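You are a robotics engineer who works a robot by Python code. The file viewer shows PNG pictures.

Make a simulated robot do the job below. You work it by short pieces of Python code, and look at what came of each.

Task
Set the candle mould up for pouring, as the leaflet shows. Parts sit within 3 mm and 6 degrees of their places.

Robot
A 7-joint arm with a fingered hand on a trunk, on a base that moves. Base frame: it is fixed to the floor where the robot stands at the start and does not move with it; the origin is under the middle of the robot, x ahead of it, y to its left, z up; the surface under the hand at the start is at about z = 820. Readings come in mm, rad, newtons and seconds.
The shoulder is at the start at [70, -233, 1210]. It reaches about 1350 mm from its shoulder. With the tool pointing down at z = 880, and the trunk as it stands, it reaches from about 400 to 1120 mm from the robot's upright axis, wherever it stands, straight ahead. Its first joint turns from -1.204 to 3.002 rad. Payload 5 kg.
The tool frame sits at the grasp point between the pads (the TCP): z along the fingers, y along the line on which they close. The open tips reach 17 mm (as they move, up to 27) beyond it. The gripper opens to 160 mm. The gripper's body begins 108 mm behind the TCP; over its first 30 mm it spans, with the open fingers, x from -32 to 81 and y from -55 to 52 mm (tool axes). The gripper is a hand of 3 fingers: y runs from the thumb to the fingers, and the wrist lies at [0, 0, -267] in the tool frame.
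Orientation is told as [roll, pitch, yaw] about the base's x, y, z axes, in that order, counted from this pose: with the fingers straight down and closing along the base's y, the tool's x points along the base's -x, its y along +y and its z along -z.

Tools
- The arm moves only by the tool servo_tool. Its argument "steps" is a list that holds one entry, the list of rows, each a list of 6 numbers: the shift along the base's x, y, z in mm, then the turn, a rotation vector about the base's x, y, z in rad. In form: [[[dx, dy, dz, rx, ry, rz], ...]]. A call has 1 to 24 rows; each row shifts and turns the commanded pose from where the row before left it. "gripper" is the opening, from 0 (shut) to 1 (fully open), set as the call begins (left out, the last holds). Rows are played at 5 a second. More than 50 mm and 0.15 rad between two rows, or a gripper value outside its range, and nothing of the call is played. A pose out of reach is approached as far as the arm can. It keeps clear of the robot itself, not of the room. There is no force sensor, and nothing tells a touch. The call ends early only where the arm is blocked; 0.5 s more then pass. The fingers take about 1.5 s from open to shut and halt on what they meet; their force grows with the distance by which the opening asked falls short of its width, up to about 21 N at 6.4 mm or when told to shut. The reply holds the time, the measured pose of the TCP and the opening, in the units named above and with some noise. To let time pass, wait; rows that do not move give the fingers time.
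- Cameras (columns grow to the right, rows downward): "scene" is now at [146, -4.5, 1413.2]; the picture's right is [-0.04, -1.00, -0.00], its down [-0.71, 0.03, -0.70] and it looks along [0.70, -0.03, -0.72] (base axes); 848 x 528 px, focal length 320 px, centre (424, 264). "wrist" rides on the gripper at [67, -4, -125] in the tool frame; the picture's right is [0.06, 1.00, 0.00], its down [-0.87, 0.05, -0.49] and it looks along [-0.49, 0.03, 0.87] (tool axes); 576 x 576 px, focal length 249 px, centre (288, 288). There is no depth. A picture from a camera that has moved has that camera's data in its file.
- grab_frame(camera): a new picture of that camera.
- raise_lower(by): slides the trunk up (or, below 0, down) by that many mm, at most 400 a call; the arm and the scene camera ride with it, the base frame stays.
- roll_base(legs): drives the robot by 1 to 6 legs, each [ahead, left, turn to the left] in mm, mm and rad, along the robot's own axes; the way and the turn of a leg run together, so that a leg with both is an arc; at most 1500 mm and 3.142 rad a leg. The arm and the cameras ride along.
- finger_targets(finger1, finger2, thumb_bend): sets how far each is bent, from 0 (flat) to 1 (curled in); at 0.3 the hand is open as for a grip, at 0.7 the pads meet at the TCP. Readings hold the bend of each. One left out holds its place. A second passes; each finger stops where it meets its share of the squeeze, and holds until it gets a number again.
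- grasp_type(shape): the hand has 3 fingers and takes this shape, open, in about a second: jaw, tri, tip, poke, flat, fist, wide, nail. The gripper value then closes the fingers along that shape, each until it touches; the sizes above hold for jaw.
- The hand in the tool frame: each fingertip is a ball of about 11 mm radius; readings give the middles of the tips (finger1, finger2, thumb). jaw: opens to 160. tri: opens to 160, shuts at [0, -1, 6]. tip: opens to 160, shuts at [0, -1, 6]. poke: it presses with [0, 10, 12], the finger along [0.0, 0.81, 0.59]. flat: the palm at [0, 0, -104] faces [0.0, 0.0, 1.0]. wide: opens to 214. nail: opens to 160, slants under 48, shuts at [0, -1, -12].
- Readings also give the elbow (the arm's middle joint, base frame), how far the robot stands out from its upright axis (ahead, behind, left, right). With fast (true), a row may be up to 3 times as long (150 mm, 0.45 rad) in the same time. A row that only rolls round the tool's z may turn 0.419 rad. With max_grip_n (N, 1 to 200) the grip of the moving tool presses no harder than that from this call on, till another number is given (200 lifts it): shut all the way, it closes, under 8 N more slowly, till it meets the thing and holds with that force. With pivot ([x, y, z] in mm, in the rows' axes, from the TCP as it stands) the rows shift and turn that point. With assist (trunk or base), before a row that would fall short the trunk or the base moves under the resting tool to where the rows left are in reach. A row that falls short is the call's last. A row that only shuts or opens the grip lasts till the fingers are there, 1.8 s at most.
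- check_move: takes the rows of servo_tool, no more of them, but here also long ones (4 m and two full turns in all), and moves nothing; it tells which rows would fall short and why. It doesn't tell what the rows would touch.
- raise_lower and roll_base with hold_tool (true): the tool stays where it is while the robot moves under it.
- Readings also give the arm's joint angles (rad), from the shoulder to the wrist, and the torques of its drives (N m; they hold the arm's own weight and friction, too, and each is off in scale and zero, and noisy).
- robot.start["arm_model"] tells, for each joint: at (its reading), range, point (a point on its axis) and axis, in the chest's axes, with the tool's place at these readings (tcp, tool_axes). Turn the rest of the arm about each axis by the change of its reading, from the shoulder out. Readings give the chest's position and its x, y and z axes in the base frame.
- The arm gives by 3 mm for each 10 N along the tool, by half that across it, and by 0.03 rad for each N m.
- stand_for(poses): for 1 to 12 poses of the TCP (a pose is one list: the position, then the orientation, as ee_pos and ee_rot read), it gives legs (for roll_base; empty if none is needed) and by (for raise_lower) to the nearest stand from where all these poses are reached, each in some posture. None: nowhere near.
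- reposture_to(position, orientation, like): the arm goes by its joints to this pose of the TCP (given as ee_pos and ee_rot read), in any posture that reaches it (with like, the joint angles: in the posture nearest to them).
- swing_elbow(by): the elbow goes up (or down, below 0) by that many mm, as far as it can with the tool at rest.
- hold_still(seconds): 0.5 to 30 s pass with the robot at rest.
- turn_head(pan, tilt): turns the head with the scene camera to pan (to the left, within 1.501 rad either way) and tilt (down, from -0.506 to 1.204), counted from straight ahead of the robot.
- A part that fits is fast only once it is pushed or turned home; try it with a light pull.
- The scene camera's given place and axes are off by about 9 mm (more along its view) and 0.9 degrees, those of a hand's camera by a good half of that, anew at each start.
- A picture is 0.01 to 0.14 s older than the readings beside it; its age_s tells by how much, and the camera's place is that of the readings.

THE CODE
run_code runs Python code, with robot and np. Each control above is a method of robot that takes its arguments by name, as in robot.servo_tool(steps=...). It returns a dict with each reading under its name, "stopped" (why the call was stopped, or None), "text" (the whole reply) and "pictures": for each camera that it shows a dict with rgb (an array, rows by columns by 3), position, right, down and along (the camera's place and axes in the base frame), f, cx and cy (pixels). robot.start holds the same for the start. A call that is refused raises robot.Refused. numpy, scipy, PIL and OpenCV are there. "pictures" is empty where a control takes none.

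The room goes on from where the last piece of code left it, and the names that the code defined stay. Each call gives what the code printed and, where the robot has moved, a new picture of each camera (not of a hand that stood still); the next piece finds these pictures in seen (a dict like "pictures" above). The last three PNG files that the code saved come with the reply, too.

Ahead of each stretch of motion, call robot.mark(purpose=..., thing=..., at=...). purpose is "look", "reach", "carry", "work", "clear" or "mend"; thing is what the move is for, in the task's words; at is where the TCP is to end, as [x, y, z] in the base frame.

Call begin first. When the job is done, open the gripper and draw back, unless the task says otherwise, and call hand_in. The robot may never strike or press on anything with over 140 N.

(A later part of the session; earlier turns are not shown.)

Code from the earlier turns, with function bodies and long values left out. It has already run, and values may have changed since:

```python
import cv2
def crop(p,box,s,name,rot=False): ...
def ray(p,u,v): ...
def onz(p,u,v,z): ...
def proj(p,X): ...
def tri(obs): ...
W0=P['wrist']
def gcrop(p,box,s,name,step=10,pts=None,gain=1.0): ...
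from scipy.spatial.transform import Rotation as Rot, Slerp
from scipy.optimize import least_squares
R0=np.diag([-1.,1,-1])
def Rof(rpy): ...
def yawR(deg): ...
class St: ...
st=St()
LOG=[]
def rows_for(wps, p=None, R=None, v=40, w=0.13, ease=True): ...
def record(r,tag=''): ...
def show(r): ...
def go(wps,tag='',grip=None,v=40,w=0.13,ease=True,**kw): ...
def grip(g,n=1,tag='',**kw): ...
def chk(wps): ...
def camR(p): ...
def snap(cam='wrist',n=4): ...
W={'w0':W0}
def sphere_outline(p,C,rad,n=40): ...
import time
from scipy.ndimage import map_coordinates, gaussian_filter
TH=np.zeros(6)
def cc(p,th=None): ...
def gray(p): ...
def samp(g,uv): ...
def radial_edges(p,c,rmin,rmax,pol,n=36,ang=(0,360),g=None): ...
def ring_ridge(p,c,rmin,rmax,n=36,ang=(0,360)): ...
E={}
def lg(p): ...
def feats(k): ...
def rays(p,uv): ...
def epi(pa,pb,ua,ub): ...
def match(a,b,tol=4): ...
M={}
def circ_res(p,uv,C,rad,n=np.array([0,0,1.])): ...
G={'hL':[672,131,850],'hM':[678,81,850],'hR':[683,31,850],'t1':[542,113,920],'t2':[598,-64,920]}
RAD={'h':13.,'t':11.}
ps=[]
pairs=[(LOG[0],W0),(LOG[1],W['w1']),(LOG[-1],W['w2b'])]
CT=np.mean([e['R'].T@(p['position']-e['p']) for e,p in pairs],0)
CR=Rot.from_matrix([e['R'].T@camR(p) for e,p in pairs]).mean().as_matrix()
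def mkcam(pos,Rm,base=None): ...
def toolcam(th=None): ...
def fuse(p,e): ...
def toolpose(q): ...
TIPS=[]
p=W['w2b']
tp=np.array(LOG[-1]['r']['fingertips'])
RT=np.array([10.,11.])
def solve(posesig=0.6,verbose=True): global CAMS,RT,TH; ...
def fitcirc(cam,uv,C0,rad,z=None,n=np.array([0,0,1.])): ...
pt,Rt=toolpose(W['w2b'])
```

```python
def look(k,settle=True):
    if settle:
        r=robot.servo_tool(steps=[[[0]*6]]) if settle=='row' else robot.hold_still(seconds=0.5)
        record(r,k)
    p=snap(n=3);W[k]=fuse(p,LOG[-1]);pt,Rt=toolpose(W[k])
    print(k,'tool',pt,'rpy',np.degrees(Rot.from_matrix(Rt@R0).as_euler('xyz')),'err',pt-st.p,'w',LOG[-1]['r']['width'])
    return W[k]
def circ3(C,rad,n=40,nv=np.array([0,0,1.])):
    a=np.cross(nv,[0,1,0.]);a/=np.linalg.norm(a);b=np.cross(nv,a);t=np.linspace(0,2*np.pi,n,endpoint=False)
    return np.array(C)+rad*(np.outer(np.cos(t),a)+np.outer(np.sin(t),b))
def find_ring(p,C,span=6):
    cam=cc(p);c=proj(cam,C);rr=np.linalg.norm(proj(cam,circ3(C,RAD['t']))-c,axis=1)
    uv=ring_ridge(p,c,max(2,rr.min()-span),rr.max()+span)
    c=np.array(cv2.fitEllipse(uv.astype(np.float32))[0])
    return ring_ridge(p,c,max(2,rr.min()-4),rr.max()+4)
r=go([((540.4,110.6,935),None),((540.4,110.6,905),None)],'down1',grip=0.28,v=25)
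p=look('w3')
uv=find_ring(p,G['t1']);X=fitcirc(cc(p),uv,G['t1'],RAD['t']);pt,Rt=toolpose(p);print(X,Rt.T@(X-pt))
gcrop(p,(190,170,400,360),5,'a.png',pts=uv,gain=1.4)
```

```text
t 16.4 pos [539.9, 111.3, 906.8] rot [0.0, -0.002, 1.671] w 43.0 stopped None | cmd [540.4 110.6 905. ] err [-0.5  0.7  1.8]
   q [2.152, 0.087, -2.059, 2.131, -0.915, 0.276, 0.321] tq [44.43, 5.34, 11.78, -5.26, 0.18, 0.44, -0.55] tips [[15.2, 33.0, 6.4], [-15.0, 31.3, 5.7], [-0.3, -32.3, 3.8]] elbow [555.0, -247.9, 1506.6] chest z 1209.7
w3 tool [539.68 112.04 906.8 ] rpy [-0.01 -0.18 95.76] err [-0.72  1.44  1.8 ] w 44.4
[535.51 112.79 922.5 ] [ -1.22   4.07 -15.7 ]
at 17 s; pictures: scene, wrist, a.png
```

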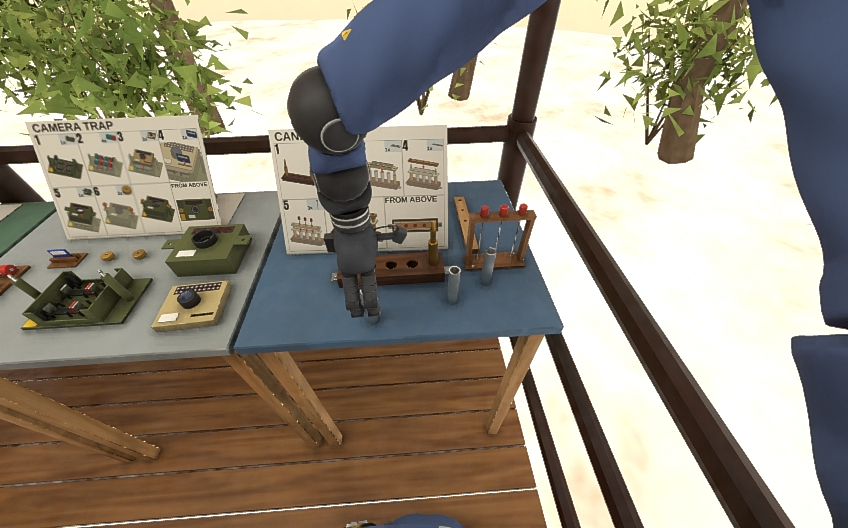

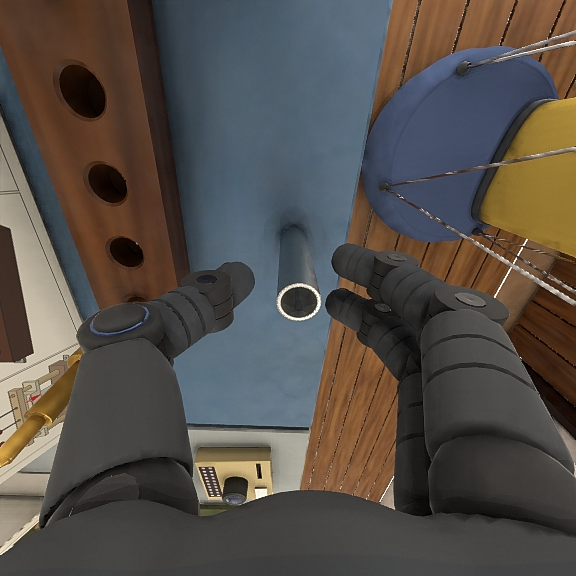

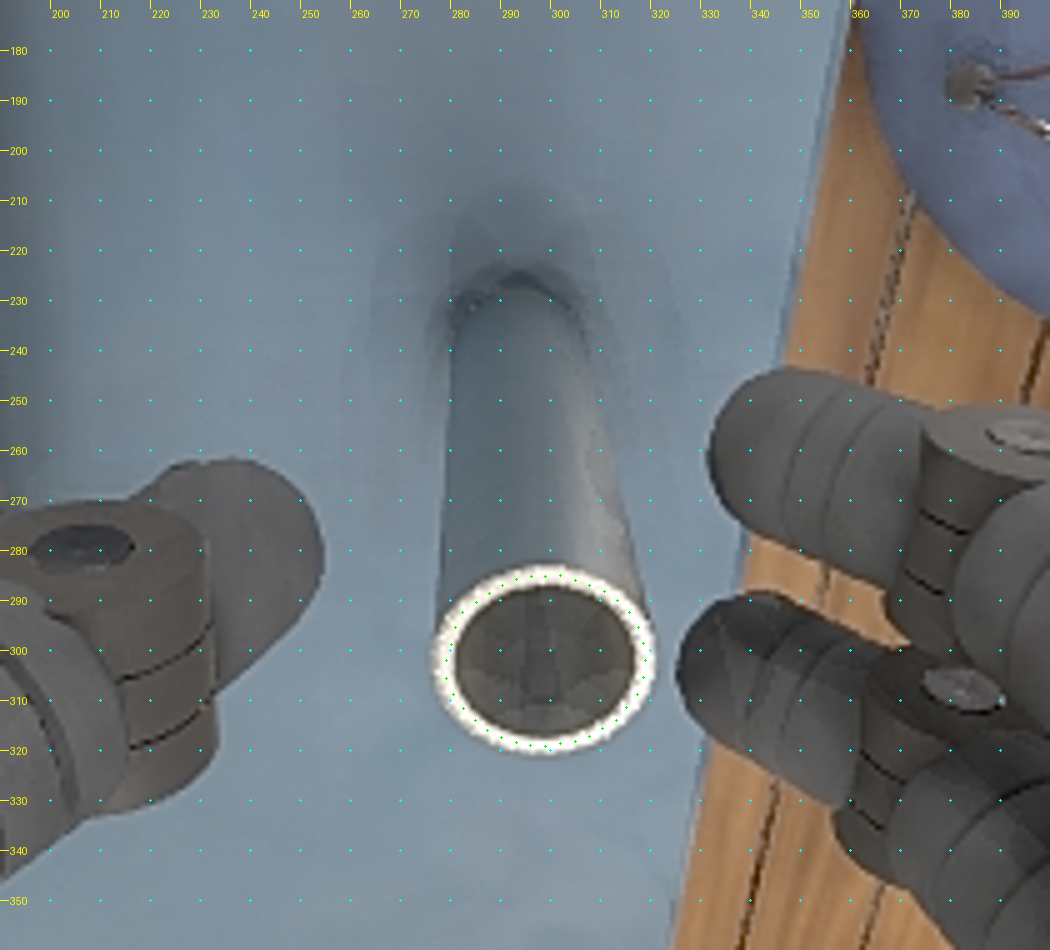

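```python
def find_hole(p,C,rad,span=4,pol=1,ang=(0,360),n=36,g=None):
    cam=cc(p);g=lg(p) if g is None else g
    C=np.array(C,float);out=[];rs=np.arange(-span,span,0.1)
    c=proj(cam,C)
    for a in np.radians(np.linspace(ang[0],ang[1],n,endpoint=False)):
        u=np.array([np.cos(a),np.sin(a),0]);t=np.array([-u[1],u[0],0])
        q=proj(cam,C+rad*u);tt=proj(cam,C+rad*u+0.1*t)-q;nn=np.array([tt[1],-tt[0]]);nn/=np.linalg.norm(nn)
        if nn@(q-c)<0: nn=-nn
        if not(3<q[0]<2*p['cx']-3 and 3<q[1]<2*p['cy']-3): continue
        v=samp(g,q+rs[:,None]*nn);gr=np.gradient(gaussian_filter(v,4))*pol;i=np.argmax(gr)
        if 0<i<len(rs)-1: out.append(q+rs[i]*nn)
    return np.array(out)
E['w3','t1']=uv
for h in('hL','hM','hR'): E['w3',h]=find_hole(p,G[h],RAD['h'])
M['w2b','w3']=match('w2b','w3');M['w1','w3']=match('w1','w3')
solve()
X=fitcirc(cc(p),uv,G['t1'],RAD['t']);pt,Rt=toolpose(p);d=Rt.T@(X-pt);print(X,d)
gcrop(p,(40,40,200,290),4,'b.png',pts=np.concatenate([E['w3',h] for h in('hL','hM','hR')]),gain=1.4)
robot.mark(purpose="reach",thing="first mould tube",at=[539,113,906])
r=go([(st.p+Rt@np.array([d[0],d[1]-3.3,0]),None)],'adj')
r=grip(0.0,max_grip_n=14)
p=look('w4')
uv=find_ring(p,G['t1']);X=fitcirc(cc(p),uv,G['t1'],RAD['t']);pt,Rt=toolpose(p);print(X,Rt.T@(X-pt))
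gcrop(p,(190,170,400,360),5,'a.png',pts=uv,gain=1.4)
```

```text
TH rot(deg) [-0.09 -0.02  0.8 ] t [-2.72 -1.7  -4.85] sd [0.08 0.21 0.31] [0.92 0.63 1.92] RT [10.31 11.79]
{'hL': array([665.98, 131.61, 851.09]), 'hM': array([670.48,  81.9 , 850.89]), 'hR': array([674.57,  32.1 , 851.22]), 't1': array([535.87, 112.15, 923.26]), 't2': array([589.33, -60.7 , 924.53])} {'h': 12.34, 't': 10.74}
{('w0', 'hL'): 0.19, ('w0', 'hM'): 0.06, ('w0', 'hR'): 0.09, ('w1', 'hL'): 0.11, ('w1', 'hM'): 0.07, ('w1', 'hR'): 0.11, ('w2b', 'hL'): 0.11, ('w2b', 'hM'): 0.09, ('w2b', 'hR'): 0.08, ('w0', 't1'): 0.03, ('w0', 't2'): 0.03, ('w1', 't1'): 0.07, ('w2b', 't1'): 0.05, ('w3', 't1'): 0.1, ('w3', 'hL'): 0.08, ('w3', 'hM'): 0.06, ('w3', 'hR'): 0.08, ('w0', 'w1'): 0.13, ('w1', 'w2b'): 0.19, ('w0', 'w2b'): 0.29, ('w2b', 'w3'): 0.2, ('w1', 'w3'): 0.12, ('tip', 0): 0.03, ('tip', 1): 0.05, ('tip', 2): 0.02}
{'w0': [0.5, -0.1, 0.1, -0.1, -0.3, 0.1], 'w1': [-0.9, -0.1, 0.1, 0.3, 0.4, 0.1], 'w2b': [0.1, 0.1, 0.0, -0.1, -0.2, -0.3], 'w3': [0.3, 0.2, -0.2, -0.0, -0.1, 0.0]}
[535.74 112.69 922.71] [ -1.09   3.86 -15.91]
t 17.2 pos [538.5, 112.2, 906.5] rot [0.0, -0.002, 1.671] w 44.5 stopped None | cmd [539.73 111.63 905.  ] err [-1.23  0.57  1.5 ]
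   q [2.152, 0.086, -2.056, 2.133, -0.915, 0.276, 0.325] tq [43.13, 4.8, 10.72, -5.56, 0.03, 0.41, -0.66] tips [[15.0, 32.7, 7.5], [-15.5, 33.9, 7.0], [-0.1, -33.8, 5.4]] elbow [546.5, -248.7, 1504.4] chest z 1209.6
t 18.9 pos [538.6, 112.1, 906.5] rot [0.0, -0.002, 1.671] w 13.8 stopped None | cmd [539.73 111.63 905.  ] err [-1.13  0.47  1.5 ]
   q [2.152, 0.086, -2.056, 2.133, -0.915, 0.276, 0.325] tq [43.33, 4.85, 12.09, -5.26, 0.12, 0.41, -0.55] tips [[15.0, 17.4, 5.5], [-15.4, 16.0, 5.5], [0.3, -19.1, 4.2]] elbow [546.5, -248.7, 1504.4] chest z 1209.6
w4 tool [538.32 112.73 906.72] rpy [ 0.   -0.16 95.8 ] err [-1.41  1.1   1.72] w 12.9
[534.59 110.62 924.33] [  1.68   3.92 -17.61]
at 19 s; pictures: scene, wrist, b.png, a.png
```

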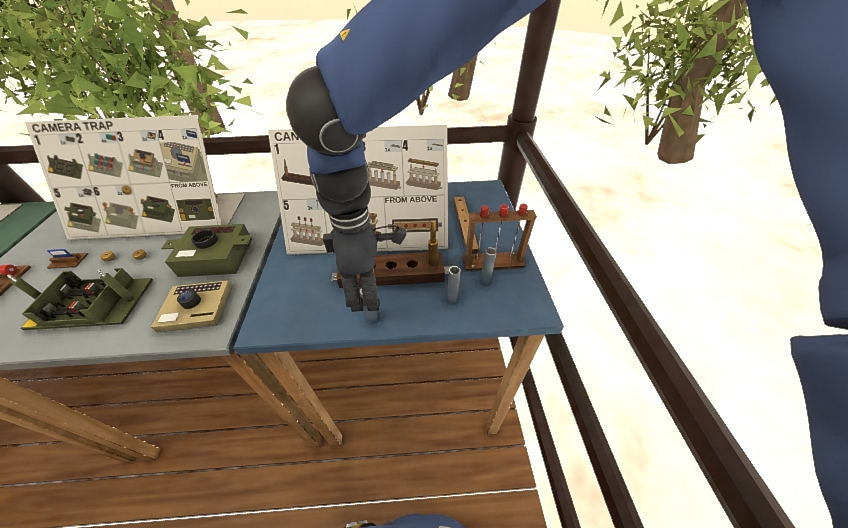

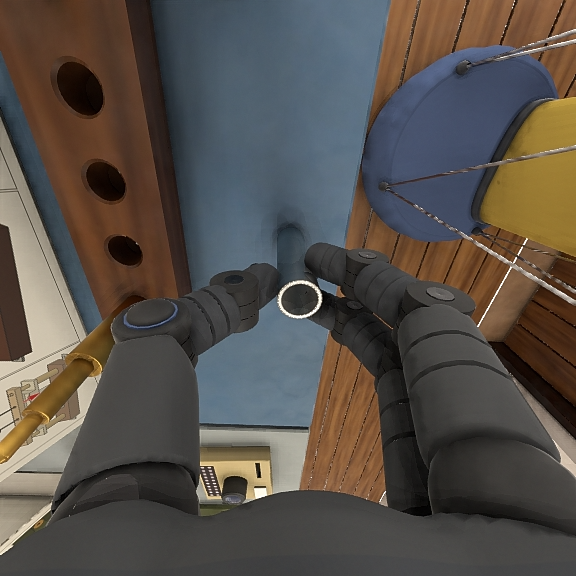

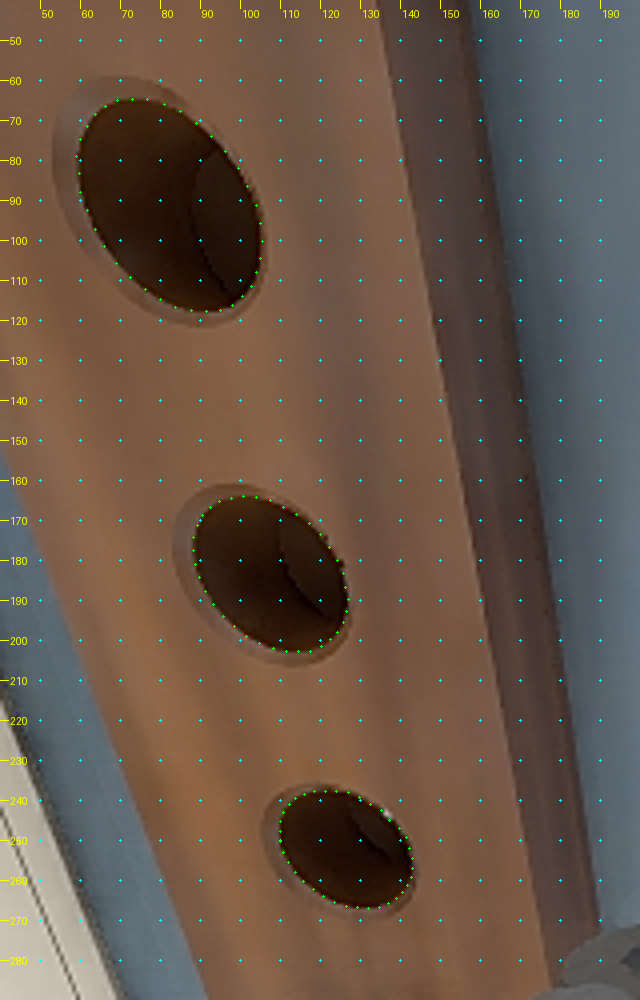

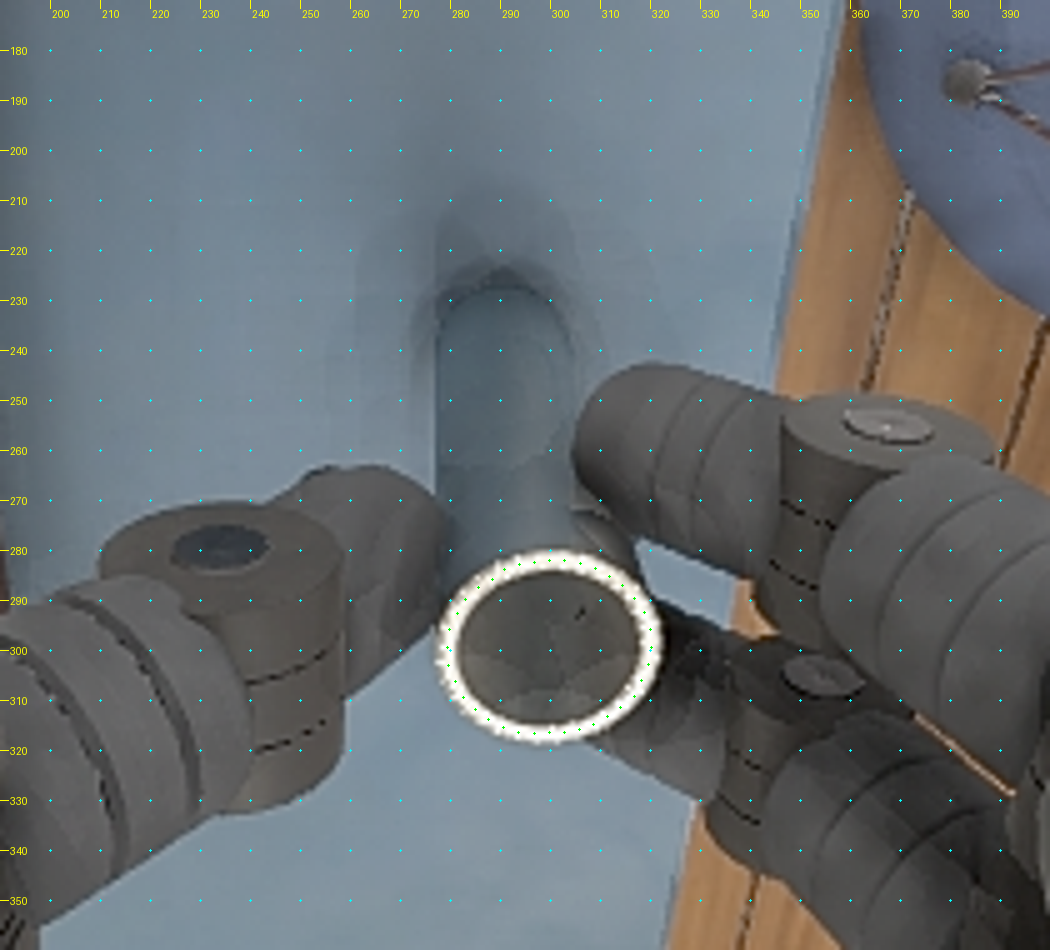

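```python
robot.mark(purpose="carry",thing="first mould tube",at=[669,132,912])
r=go([((541,112,935),None),((570,116,958),None),((640,127,960),None),((670,131,948),None)],'carry1',v=35)
p=look('w5')
uv=find_ring(p,np.array(toolpose(p)[0])+toolpose(p)[1]@[1.5,4,-16.5]);X=fitcirc(cc(p),uv,toolpose(p)[0],RAD['t']);pt,Rt=toolpose(p);print(X,Rt.T@(X-pt))
gcrop(p,(220,170,380,340),7,'a.png',pts=uv,gain=1.6)
```

```text
t 21.1 pos [666.9, 132.5, 949.3] rot [0.002, -0.002, 1.671] w 13.9 stopped None | cmd [670. 131. 948.] err [-3.1  1.5  1.3]
   q [2.169, 0.068, -2.108, 1.845, -0.942, 0.449, 0.086] tq [47.78, 5.6, 12.52, -7.98, -0.05, 0.41, -0.66] tips [[15.0, 17.4, 5.5], [-15.0, 15.2, 5.8], [0.3, -19.1, 4.2]] elbow [545.7, -240.9, 1511.1] chest z 1209.5
w5 tool [666.97 133.29 948.87] rpy [-0.02 -0.21 95.75] err [-3.03  2.29  0.87] w 13.9
[663.08 130.63 967.59] [  2.2    4.14 -18.73]
at 22 s; pictures: scene, wrist, a.png
```

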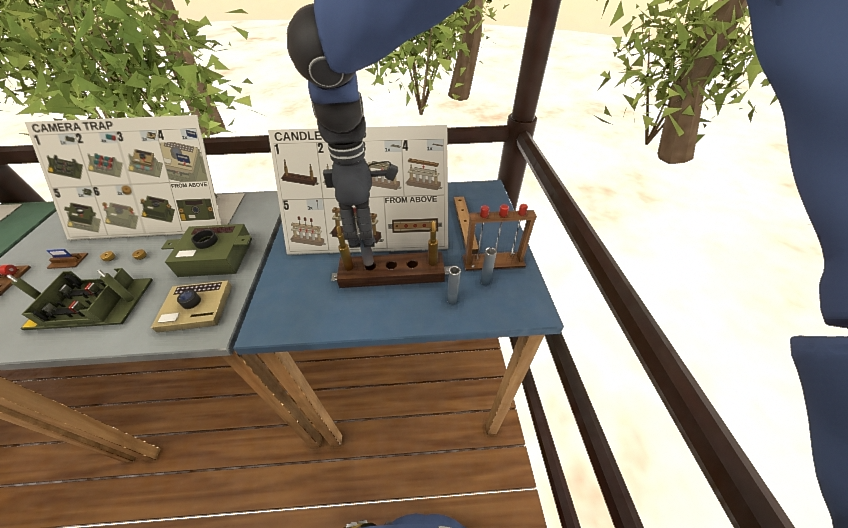

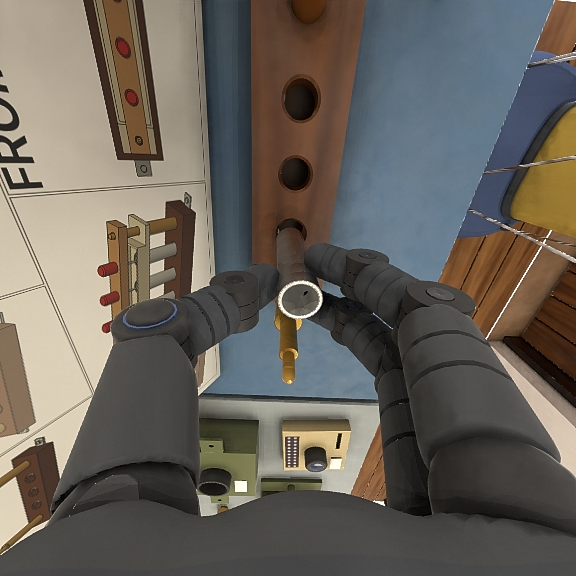

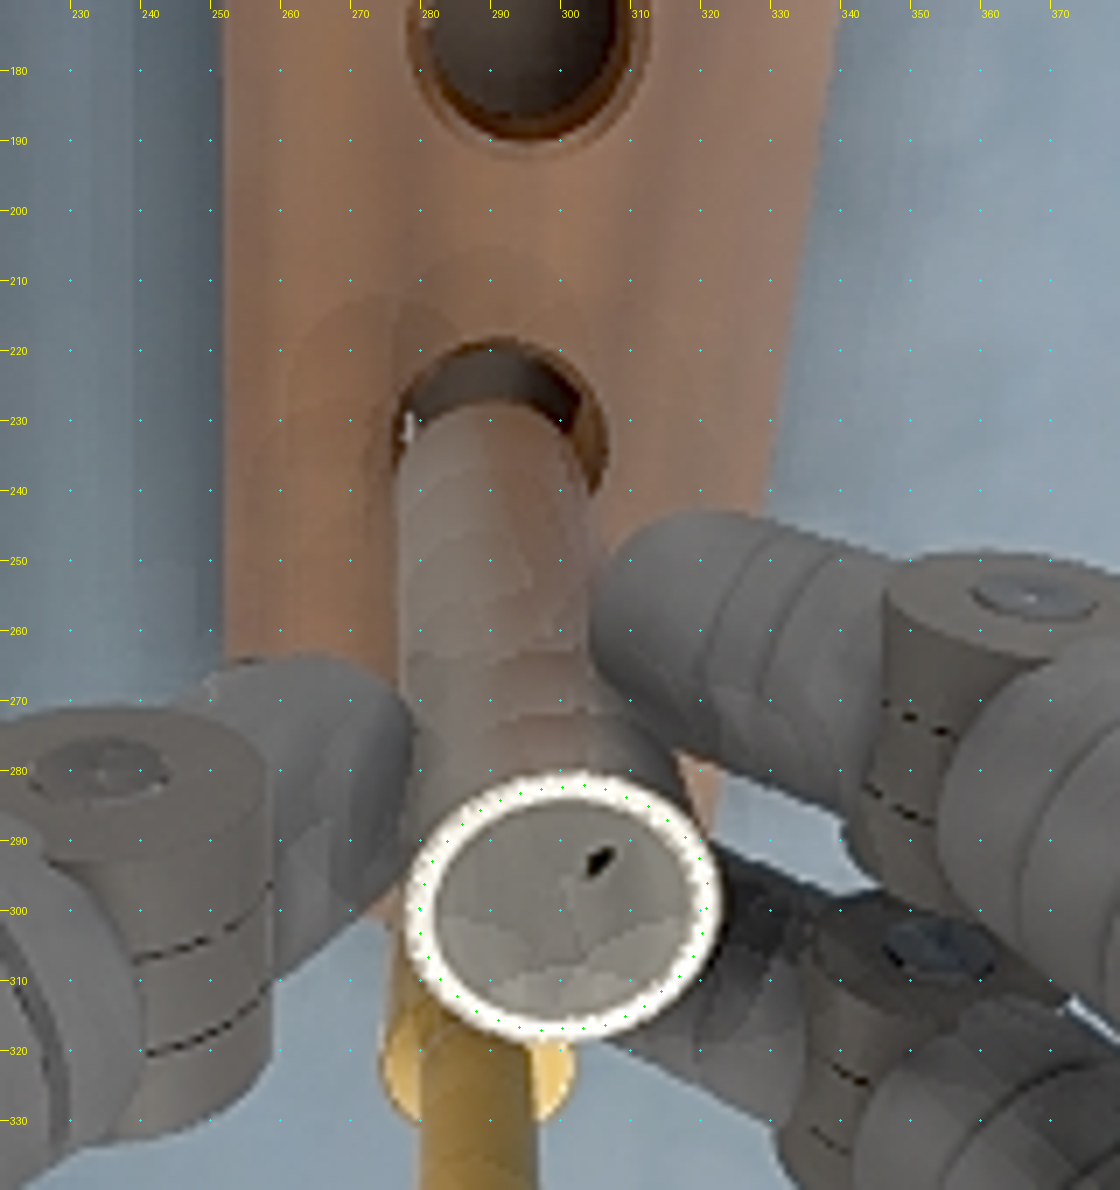

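```python
for h in('hM','hR'): E['w5',h]=find_hole(p,G[h],RAD['h'],span=3)
M['w3','w5']=match('w3','w5');M['w1','w5']=match('w1','w5');M['w0','w5']=match('w0','w5')
solve()
# outer radius of tube
for v in('w2b','w3'):
    o=find_hole(W[v],G['t1'],11.8,span=3,pol=-1,g=gray(W[v]));i_=find_hole(W[v],G['t1'],9.8,span=3,pol=1,g=gray(W[v]))
    print(v,fitcirc(CAMS[v],o,G['t1'],12,z=G['t1'][2]),fitcirc(CAMS[v],i_,G['t1'],10,z=G['t1'][2]))
zt=823
gcrop(W['w0'],(20,120,210,200),7,'a.png',pts=[proj(CAMS['w0'],circ3([*G[t][:2],zt],11.8)) for t in('t1','t2')],gain=1.4)
gcrop(W['w3'],(260,200,330,270),10,'b.png',pts=proj(CAMS['w3'],circ3([*G['t1'][:2],zt],11.8)),gain=1.4)
gcrop(W['w5'],(255,60,345,260),6,'c.png',pts=[proj(CAMS['w5'],circ3(G[h],RAD['h'])) for h in('hL','hM','hR')],gain=1.4)
```

```text
TH rot(deg) [-0.09  0.08  0.84] t [-3.4  -1.71 -4.58] sd [0.08 0.15 0.22] [0.77 0.62 1.68] RT [10.61 11.59]
{'hL': array([665.97, 131.79, 850.8 ]), 'hM': array([670.7 ,  82.17, 850.26]), 'hR': array([674.54,  32.39, 851.05]), 't1': array([536.05, 112.28, 923.08]), 't2': array([589.57, -60.88, 923.34])} {'h': 12.33, 't': 10.74}
{('w0', 'hL'): 0.19, ('w0', 'hM'): 0.08, ('w0', 'hR'): 0.11, ('w1', 'hL'): 0.11, ('w1', 'hM'): 0.08, ('w1', 'hR'): 0.1, ('w2b', 'hL'): 0.11, ('w2b', 'hM'): 0.08, ('w2b', 'hR'): 0.08, ('w0', 't1'): 0.02, ('w0', 't2'): 0.03, ('w1', 't1'): 0.07, ('w2b', 't1'): 0.06, ('w3', 't1'): 0.09, ('w3', 'hL'): 0.08, ('w3', 'hM'): 0.07, ('w3', 'hR'): 0.07, ('w5', 'hM'): 0.2, ('w5', 'hR'): 0.07, ('w0', 'w1'): 0.13, ('w1', 'w2b'): 0.22, ('w0', 'w2b'): 0.27, ('w2b', 'w3'): 0.21, ('w1', 'w3'): 0.17, ('w3', 'w5'): 0.92, ('w1', 'w5'): 0.16, ('w0', 'w5'): 0.12, ('tip', 0): 0.03, ('tip', 1): 0.03, ('tip', 2): 0.02}
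{'w0': [0.3, -0.1, 0.0, -0.2, -0.6, 0.2], 'w1': [-0.5, 0.1, 0.4, 0.2, 0.7, 0.1], 'w2b': [0.0, -0.0, -0.2, 0.0, -0.2, -0.3], 'w3': [0.4, -0.0, -0.6, 0.3, -0.1, 0.1], 'w5': [-0.2, 0.1, 0.5, -0.4, 0.0, -0.2]}
w2b [536.07 112.32 923.08  11.71] [536.1  112.33 923.08   9.77]
w3 [536.06 112.22 923.08  11.67] [536.04 112.25 923.08   9.81]
at 22 s; pictures: a.png, b.png, c.png
```

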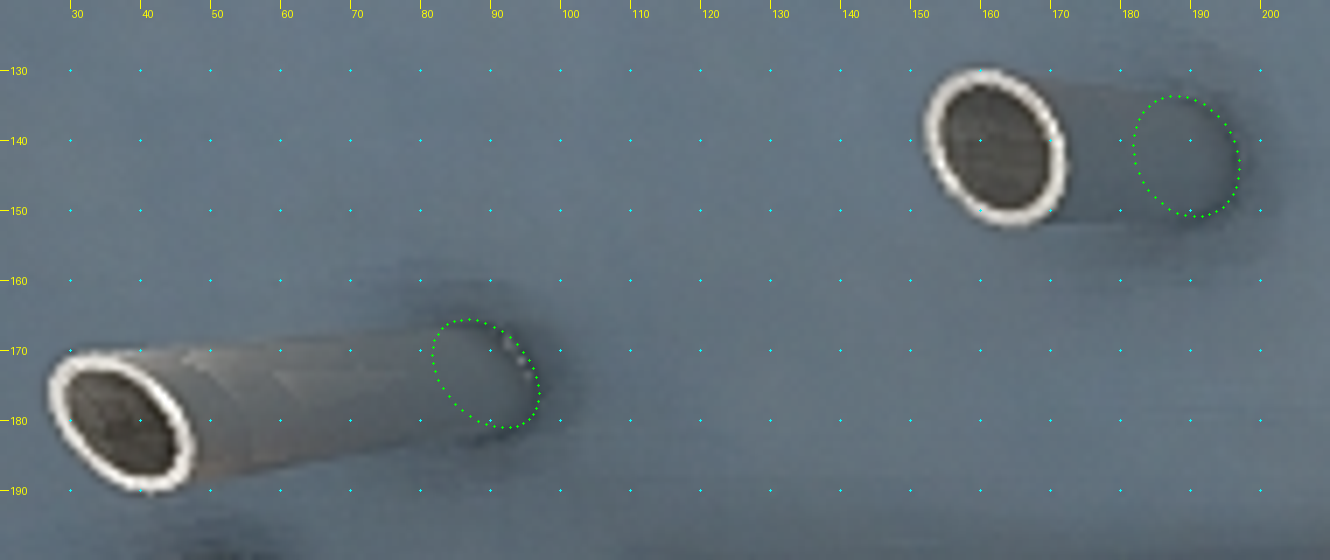

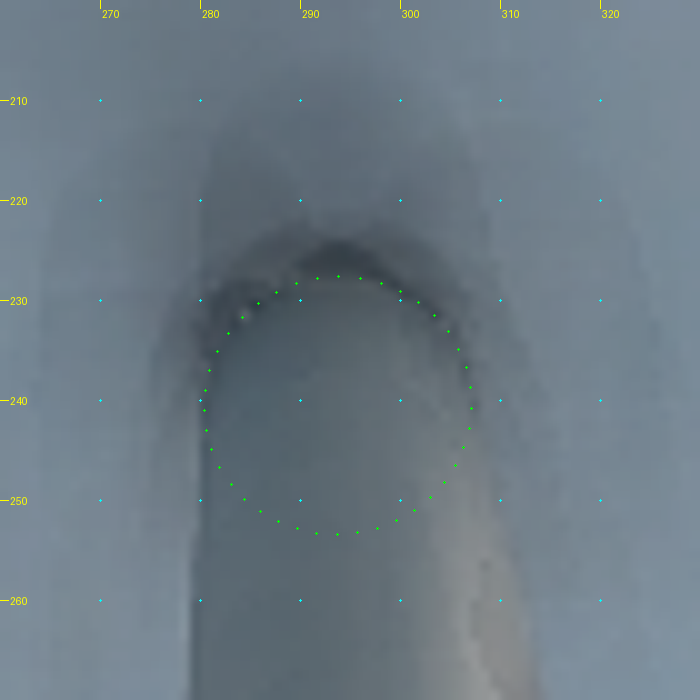

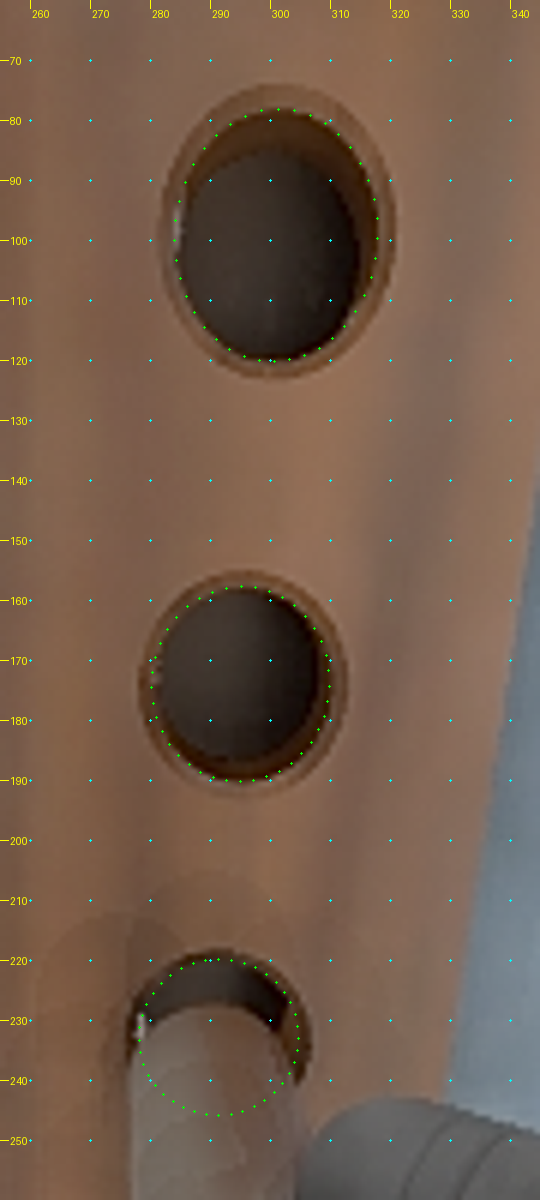

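```python
del M['w3','w5']; solve(verbose=False); print(G,np.degrees(TH[:3]),TH[3:])
def tube_in_hand(k,cam=None,guess=(1,3,-16.5),name='a.png',zb=83.5):
    p=W[k];cam=cc(p) if cam is None else cam;pt,Rt=toolpose(p)
    uv=find_ring(p,pt+Rt@np.array(guess))
    top=fitcirc(cam,uv,pt+Rt@np.array(guess),RAD['t'],z=pt[2]+guess[2]*-1)
    Cb=pt+Rt@np.array([0,2.5,zb])
    # bottom arc facing the camera
    a0=np.degrees(np.arctan2(Rt[1,0],Rt[0,0]))
    g=p['rgb'].astype(float)
    e=find_hole(p,Cb,11.7,span=4,pol=-1,ang=(a0-60,a0+60),n=16,g=lg(p))
    s=least_squares(lambda x:circ_res(cam,e,np.r_[x,Cb[2]],11.7),Cb[:2],loss='soft_l1',f_scale=0.3);bot=np.r_[s.x,Cb[2]]
    gcrop(p,(255,195,345,330),8,name,pts=np.r_[uv,proj(cam,circ3(bot,11.7))],gain=1.6)
    print('top',top,'bot',bot,'tool',Rt.T@(top[:3]-pt),Rt.T@(bot-pt))
    return top[:3],bot
top,bot=tube_in_hand('w5',CAMS['w5'])
print('need',G['hL']-bot)
```

```text
{'hL': array([666.13, 131.75, 850.6 ]), 'hM': array([670.78,  82.05, 850.07]), 'hR': array([674.63,  32.19, 850.72]), 't1': array([536.04, 112.27, 923.05]), 't2': array([589.55, -61.15, 923.13])} [-0.13  0.07  0.85] [-3.33 -1.82 -4.79]
top [663.35 132.21 965.37  11.  ] bot [666.96 133.89 865.37] tool [  0.66   3.71 -16.5 ] [-0.29 -0.01 83.5 ]
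need [ -0.83  -2.14 -14.77]
at 22 s; pictures: a.png
```

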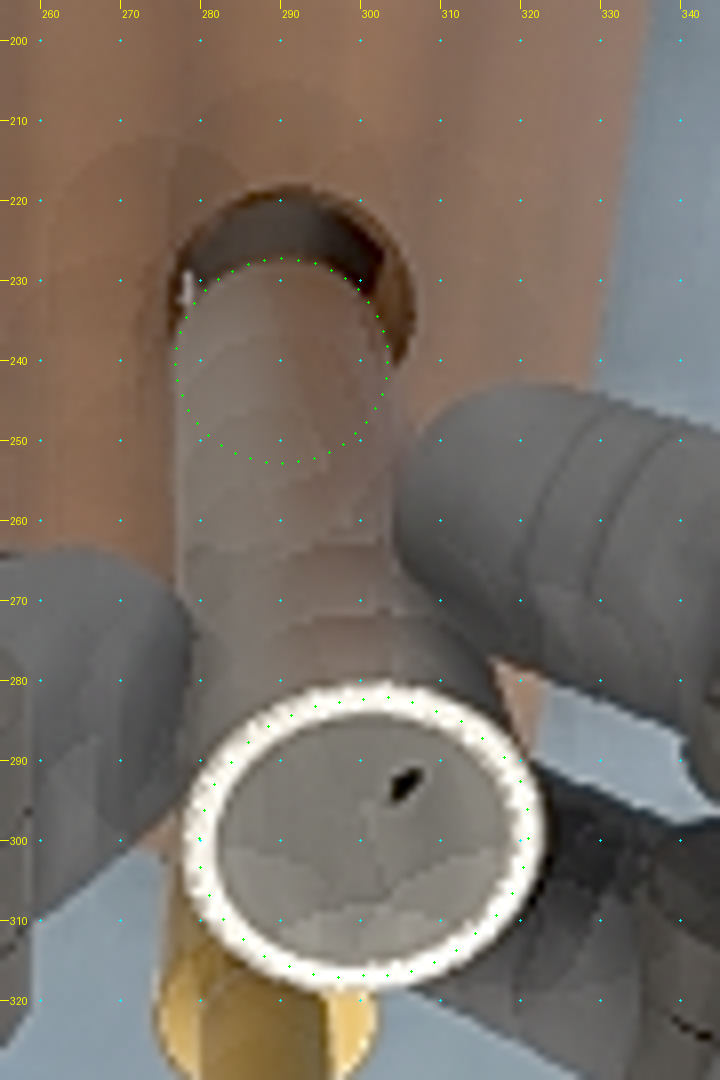

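```python
def tube_in_hand(k,cam=None,guess=(1,3,-17),name='a.png',gb=(0,1.5,83)):
    p=W[k];cam=cc(p) if cam is None else cam;pt,Rt=toolpose(p)
    T0=pt+Rt@np.array(guess);Cb=pt+Rt@np.array(gb)
    uv=find_ring(p,T0)
    a0=np.degrees(np.arctan2(Rt[1,0],Rt[0,0]))
    for it in range(2):
        e=find_hole(p,Cb,11.7,span=4 if it==0 else 2,pol=-1,ang=(a0-60,a0+60),n=16,g=lg(p))
        def un(x):
            n=np.r_[x[3:5],1];n/=np.linalg.norm(n);return x[:3],x[:3]-100*n,n
        def f(x):
            t,b,n=un(x);return np.r_[circ_res(cam,uv,t,RAD['t'],n),circ_res(cam,e,b,11.7,n)]
        s=least_squares(f,np.r_[T0,0,0],loss='soft_l1',f_scale=0.3);top,bot,n=un(s.x);Cb=bot
    gcrop(p,(255,195,345,330),8,name,pts=np.r_[proj(cam,circ3(top,RAD['t'],nv=n)),proj(cam,circ3(bot,11.7,nv=n))],gain=1.6)
    print('top',top,'bot',bot,'n',n*100,'tool',Rt.T@(top-pt),Rt.T@(bot-pt),'res',np.median(np.abs(s.fun)))
    return top,bot,n
top,bot,n=tube_in_hand('w5',CAMS['w5'])
print('need',G['hL']-bot)
```

```text
top [663.66 130.89 967.45] bot [667.24 133.36 867.55] n [-3.58 -2.46 99.91] tool [  1.99   3.53 -18.59] [ 0.25 -0.24 81.32] res 0.08969456366052947
need [ -1.12  -1.61 -16.95]
at 22 s; pictures: a.png
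```

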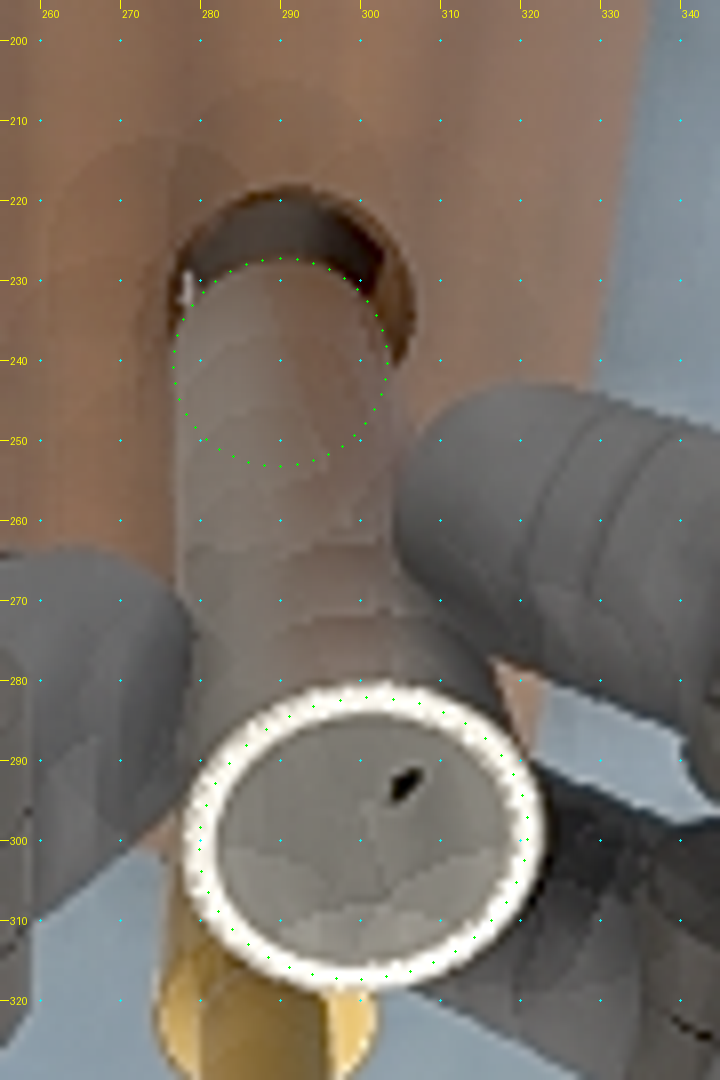

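```python
def align_cmd(k,ref,n,target):
    # new commanded pose so that point ref goes to target and direction n becomes vertical
    pt,Rt=toolpose(W[k]);ax=np.cross(n,[0,0,1.]);Q=Rot.from_rotvec(ax).as_matrix()
    pn=np.array(target)+Q@(pt-ref)
    return st.p+(pn-pt),Q@st.R
pc,Rc=align_cmd('w5',bot,n,[*G['hL'][:2],856.5])
r=go([(pc,Rc)],'mouth1',v=10)
p=look('w6')
top,bot,n=tube_in_hand('w6',guess=(2,3.5,-18.5),gb=(0.2,-0.2,81.3))
for h in('hM','hR'):
    uv=find_hole(p,G[h],RAD['h'],span=3);print(h,fitcirc(cc(p),uv,G[h],RAD['h'],z=G[h][2])[:3]-G[h])
print('need',G['hL']-bot)
```

```text
t 22.5 pos [669.0, 133.7, 937.5] rot [0.041, 0.02, 1.67] w 13.9 stopped None | cmd [671.79 131.39 936.89] err [-2.79  2.31  0.61]
   q [2.152, 0.044, -2.122, 1.806, -0.958, 0.487, 0.065] tq [48.36, 8.74, 12.14, -7.73, 0.09, 0.35, -0.65] tips [[15.0, 17.4, 5.5], [-15.0, 15.2, 5.8], [0.3, -19.1, 4.2]] elbow [551.7, -223.9, 1503.7] chest z 1209.5
w6 tool [669.41 133.8  937.26] rpy [ 2.24  1.25 95.81] err [-2.38  2.41  0.37] w 13.9
top [666.54 131.82 955.98] bot [667.16 130.9  855.99] n [-0.62  0.92 99.99] tool [  2.09   3.79 -18.55] [ 0.88 -0.64 81.34] res 0.07389366087379953
hM [0.43 0.12 0.  ]
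hR [-0.18  0.65  0.  ]
need [-1.03  0.85 -5.39]
at 23 s; pictures: scene, wrist, a.png
```

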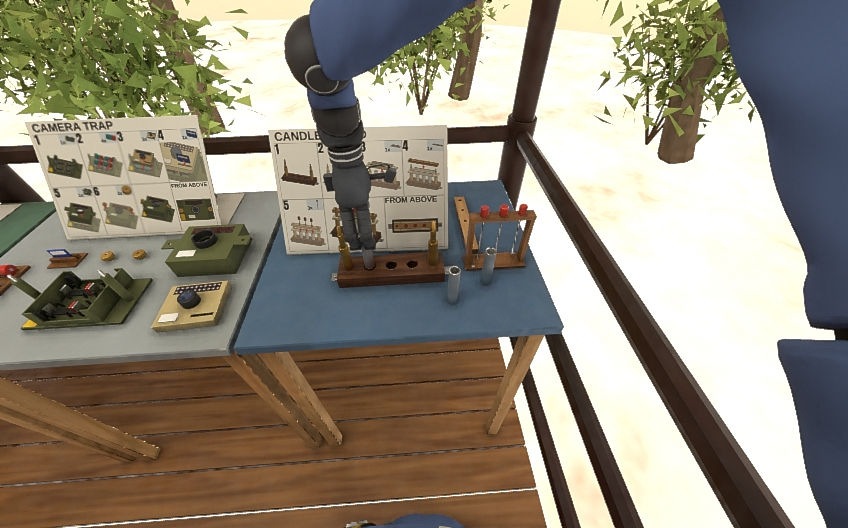

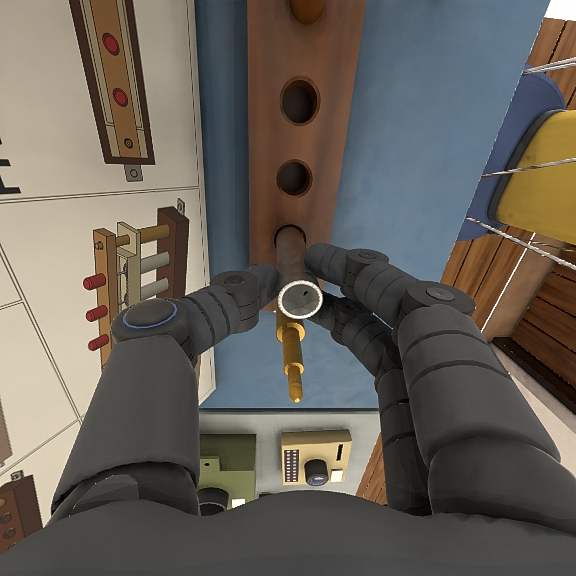

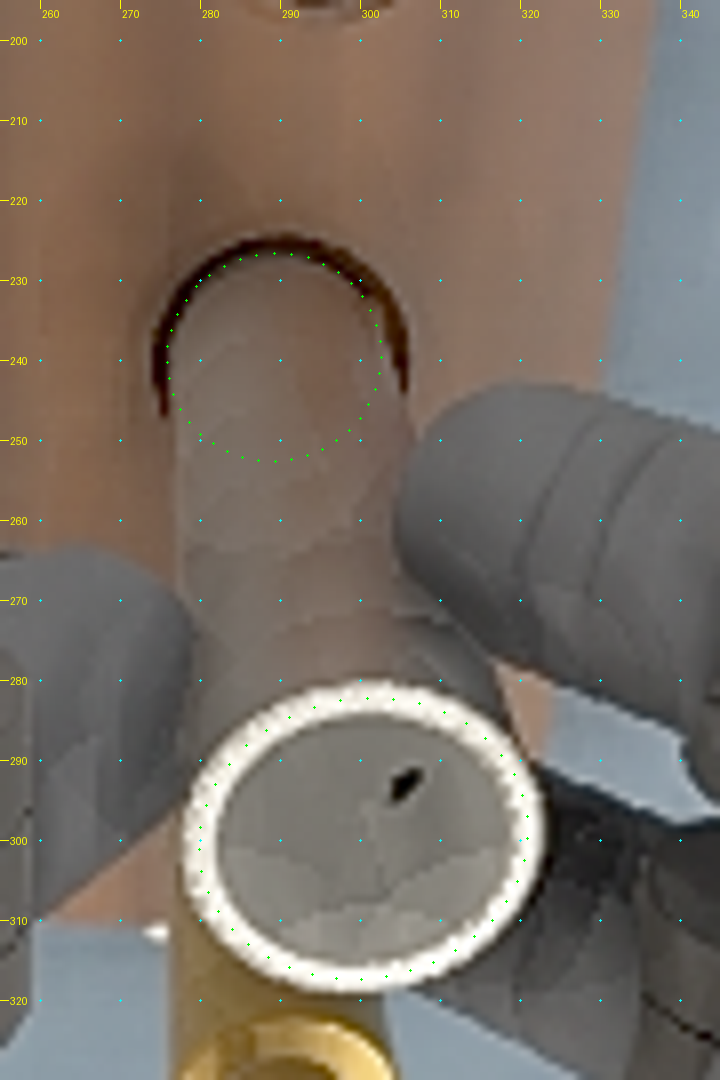

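```python
q=st.p+[-0.6,0.7,0]
r=go([(q+[0,0,-4],None),(q+[0,0,-26.5],None)],'ins1',v=7)
p=look('w7')
pt,Rt=toolpose(p);uv=find_ring(p,pt+Rt@[2,3.5,-18.5]);X=fitcirc(cc(p),uv,pt+Rt@[2,3.5,-18.5],RAD['t']);print(X,Rt.T@(X-pt))
gcrop(p,(240,180,360,340),6,'a.png',pts=uv,gain=1.6)
```

```text
t 24.3 pos [669.3, 133.2, 910.8] rot [0.041, 0.021, 1.671] w 14.0 stopped None | cmd [671.19 132.09 910.39] err [-1.89  1.11  0.41]
   q [2.122, 0.033, -2.14, 1.806, -0.942, 0.456, 0.072] tq [48.52, 6.71, 11.96, -7.25, 0.0, 0.48, -0.59] tips [[15.0, 17.4, 5.5], [-15.0, 15.2, 5.8], [0.3, -19.1, 4.2]] elbow [557.6, -218.3, 1487.9] chest z 1209.2
w7 tool [668.76 134.07 911.13] rpy [ 2.32  1.24 95.8 ] err [-2.44  1.98  0.75] w 14.3
[666.03 132.55 929.53] [  1.64   3.61 -18.24]
at 25 s; pictures: scene, wrist, a.png
```

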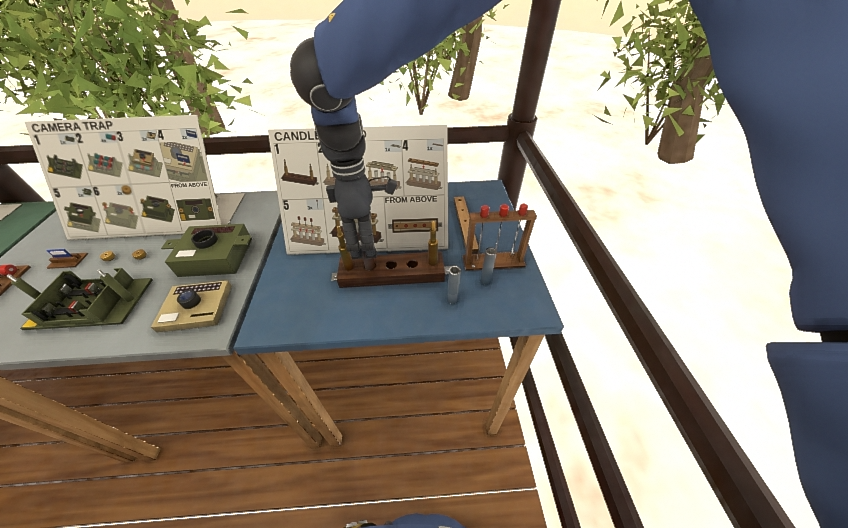

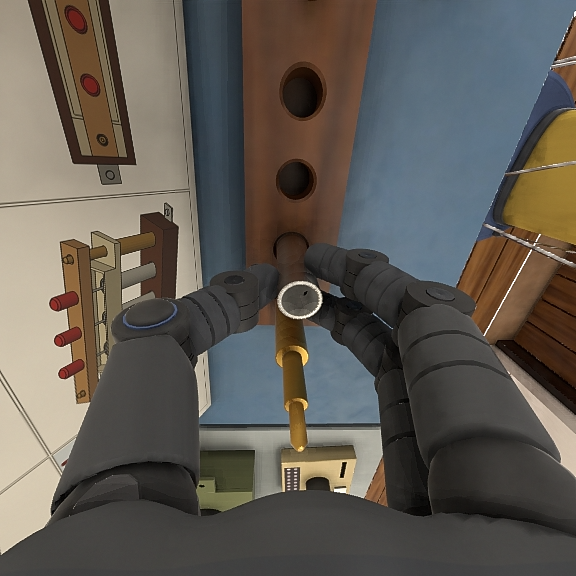

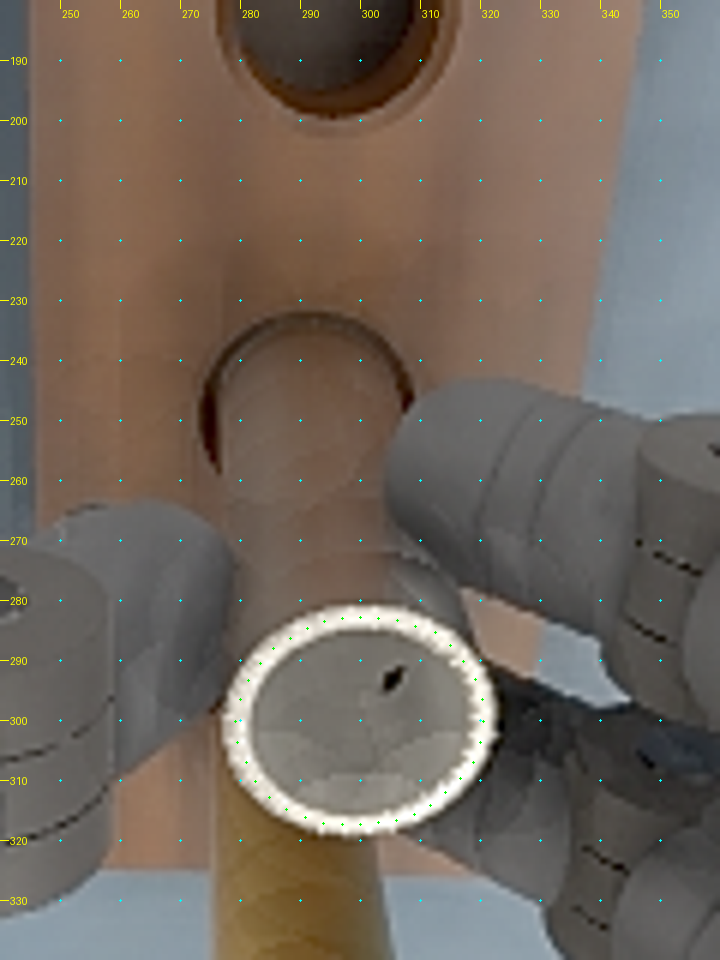

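```python
pts=[proj(CAMS['w3'],circ3([*G[h][:2],z],RAD['h'],n=60)) for h in('hM','hR') for z in (831,827)]
gcrop(W['w3'],(50,55,135,210),7,'a.png',pts=pts,gain=2.5)
pts=[proj(CAMS['w1'],circ3([*G[h][:2],z],RAD['h'],n=30)) for h in('hM','hR') for z in (831,827)]
gcrop(W['w1'],(125,145,200,210),14,'b.png',pts=pts,gain=2.5)
```

```text
at 25 s; pictures: a.png, b.png
```

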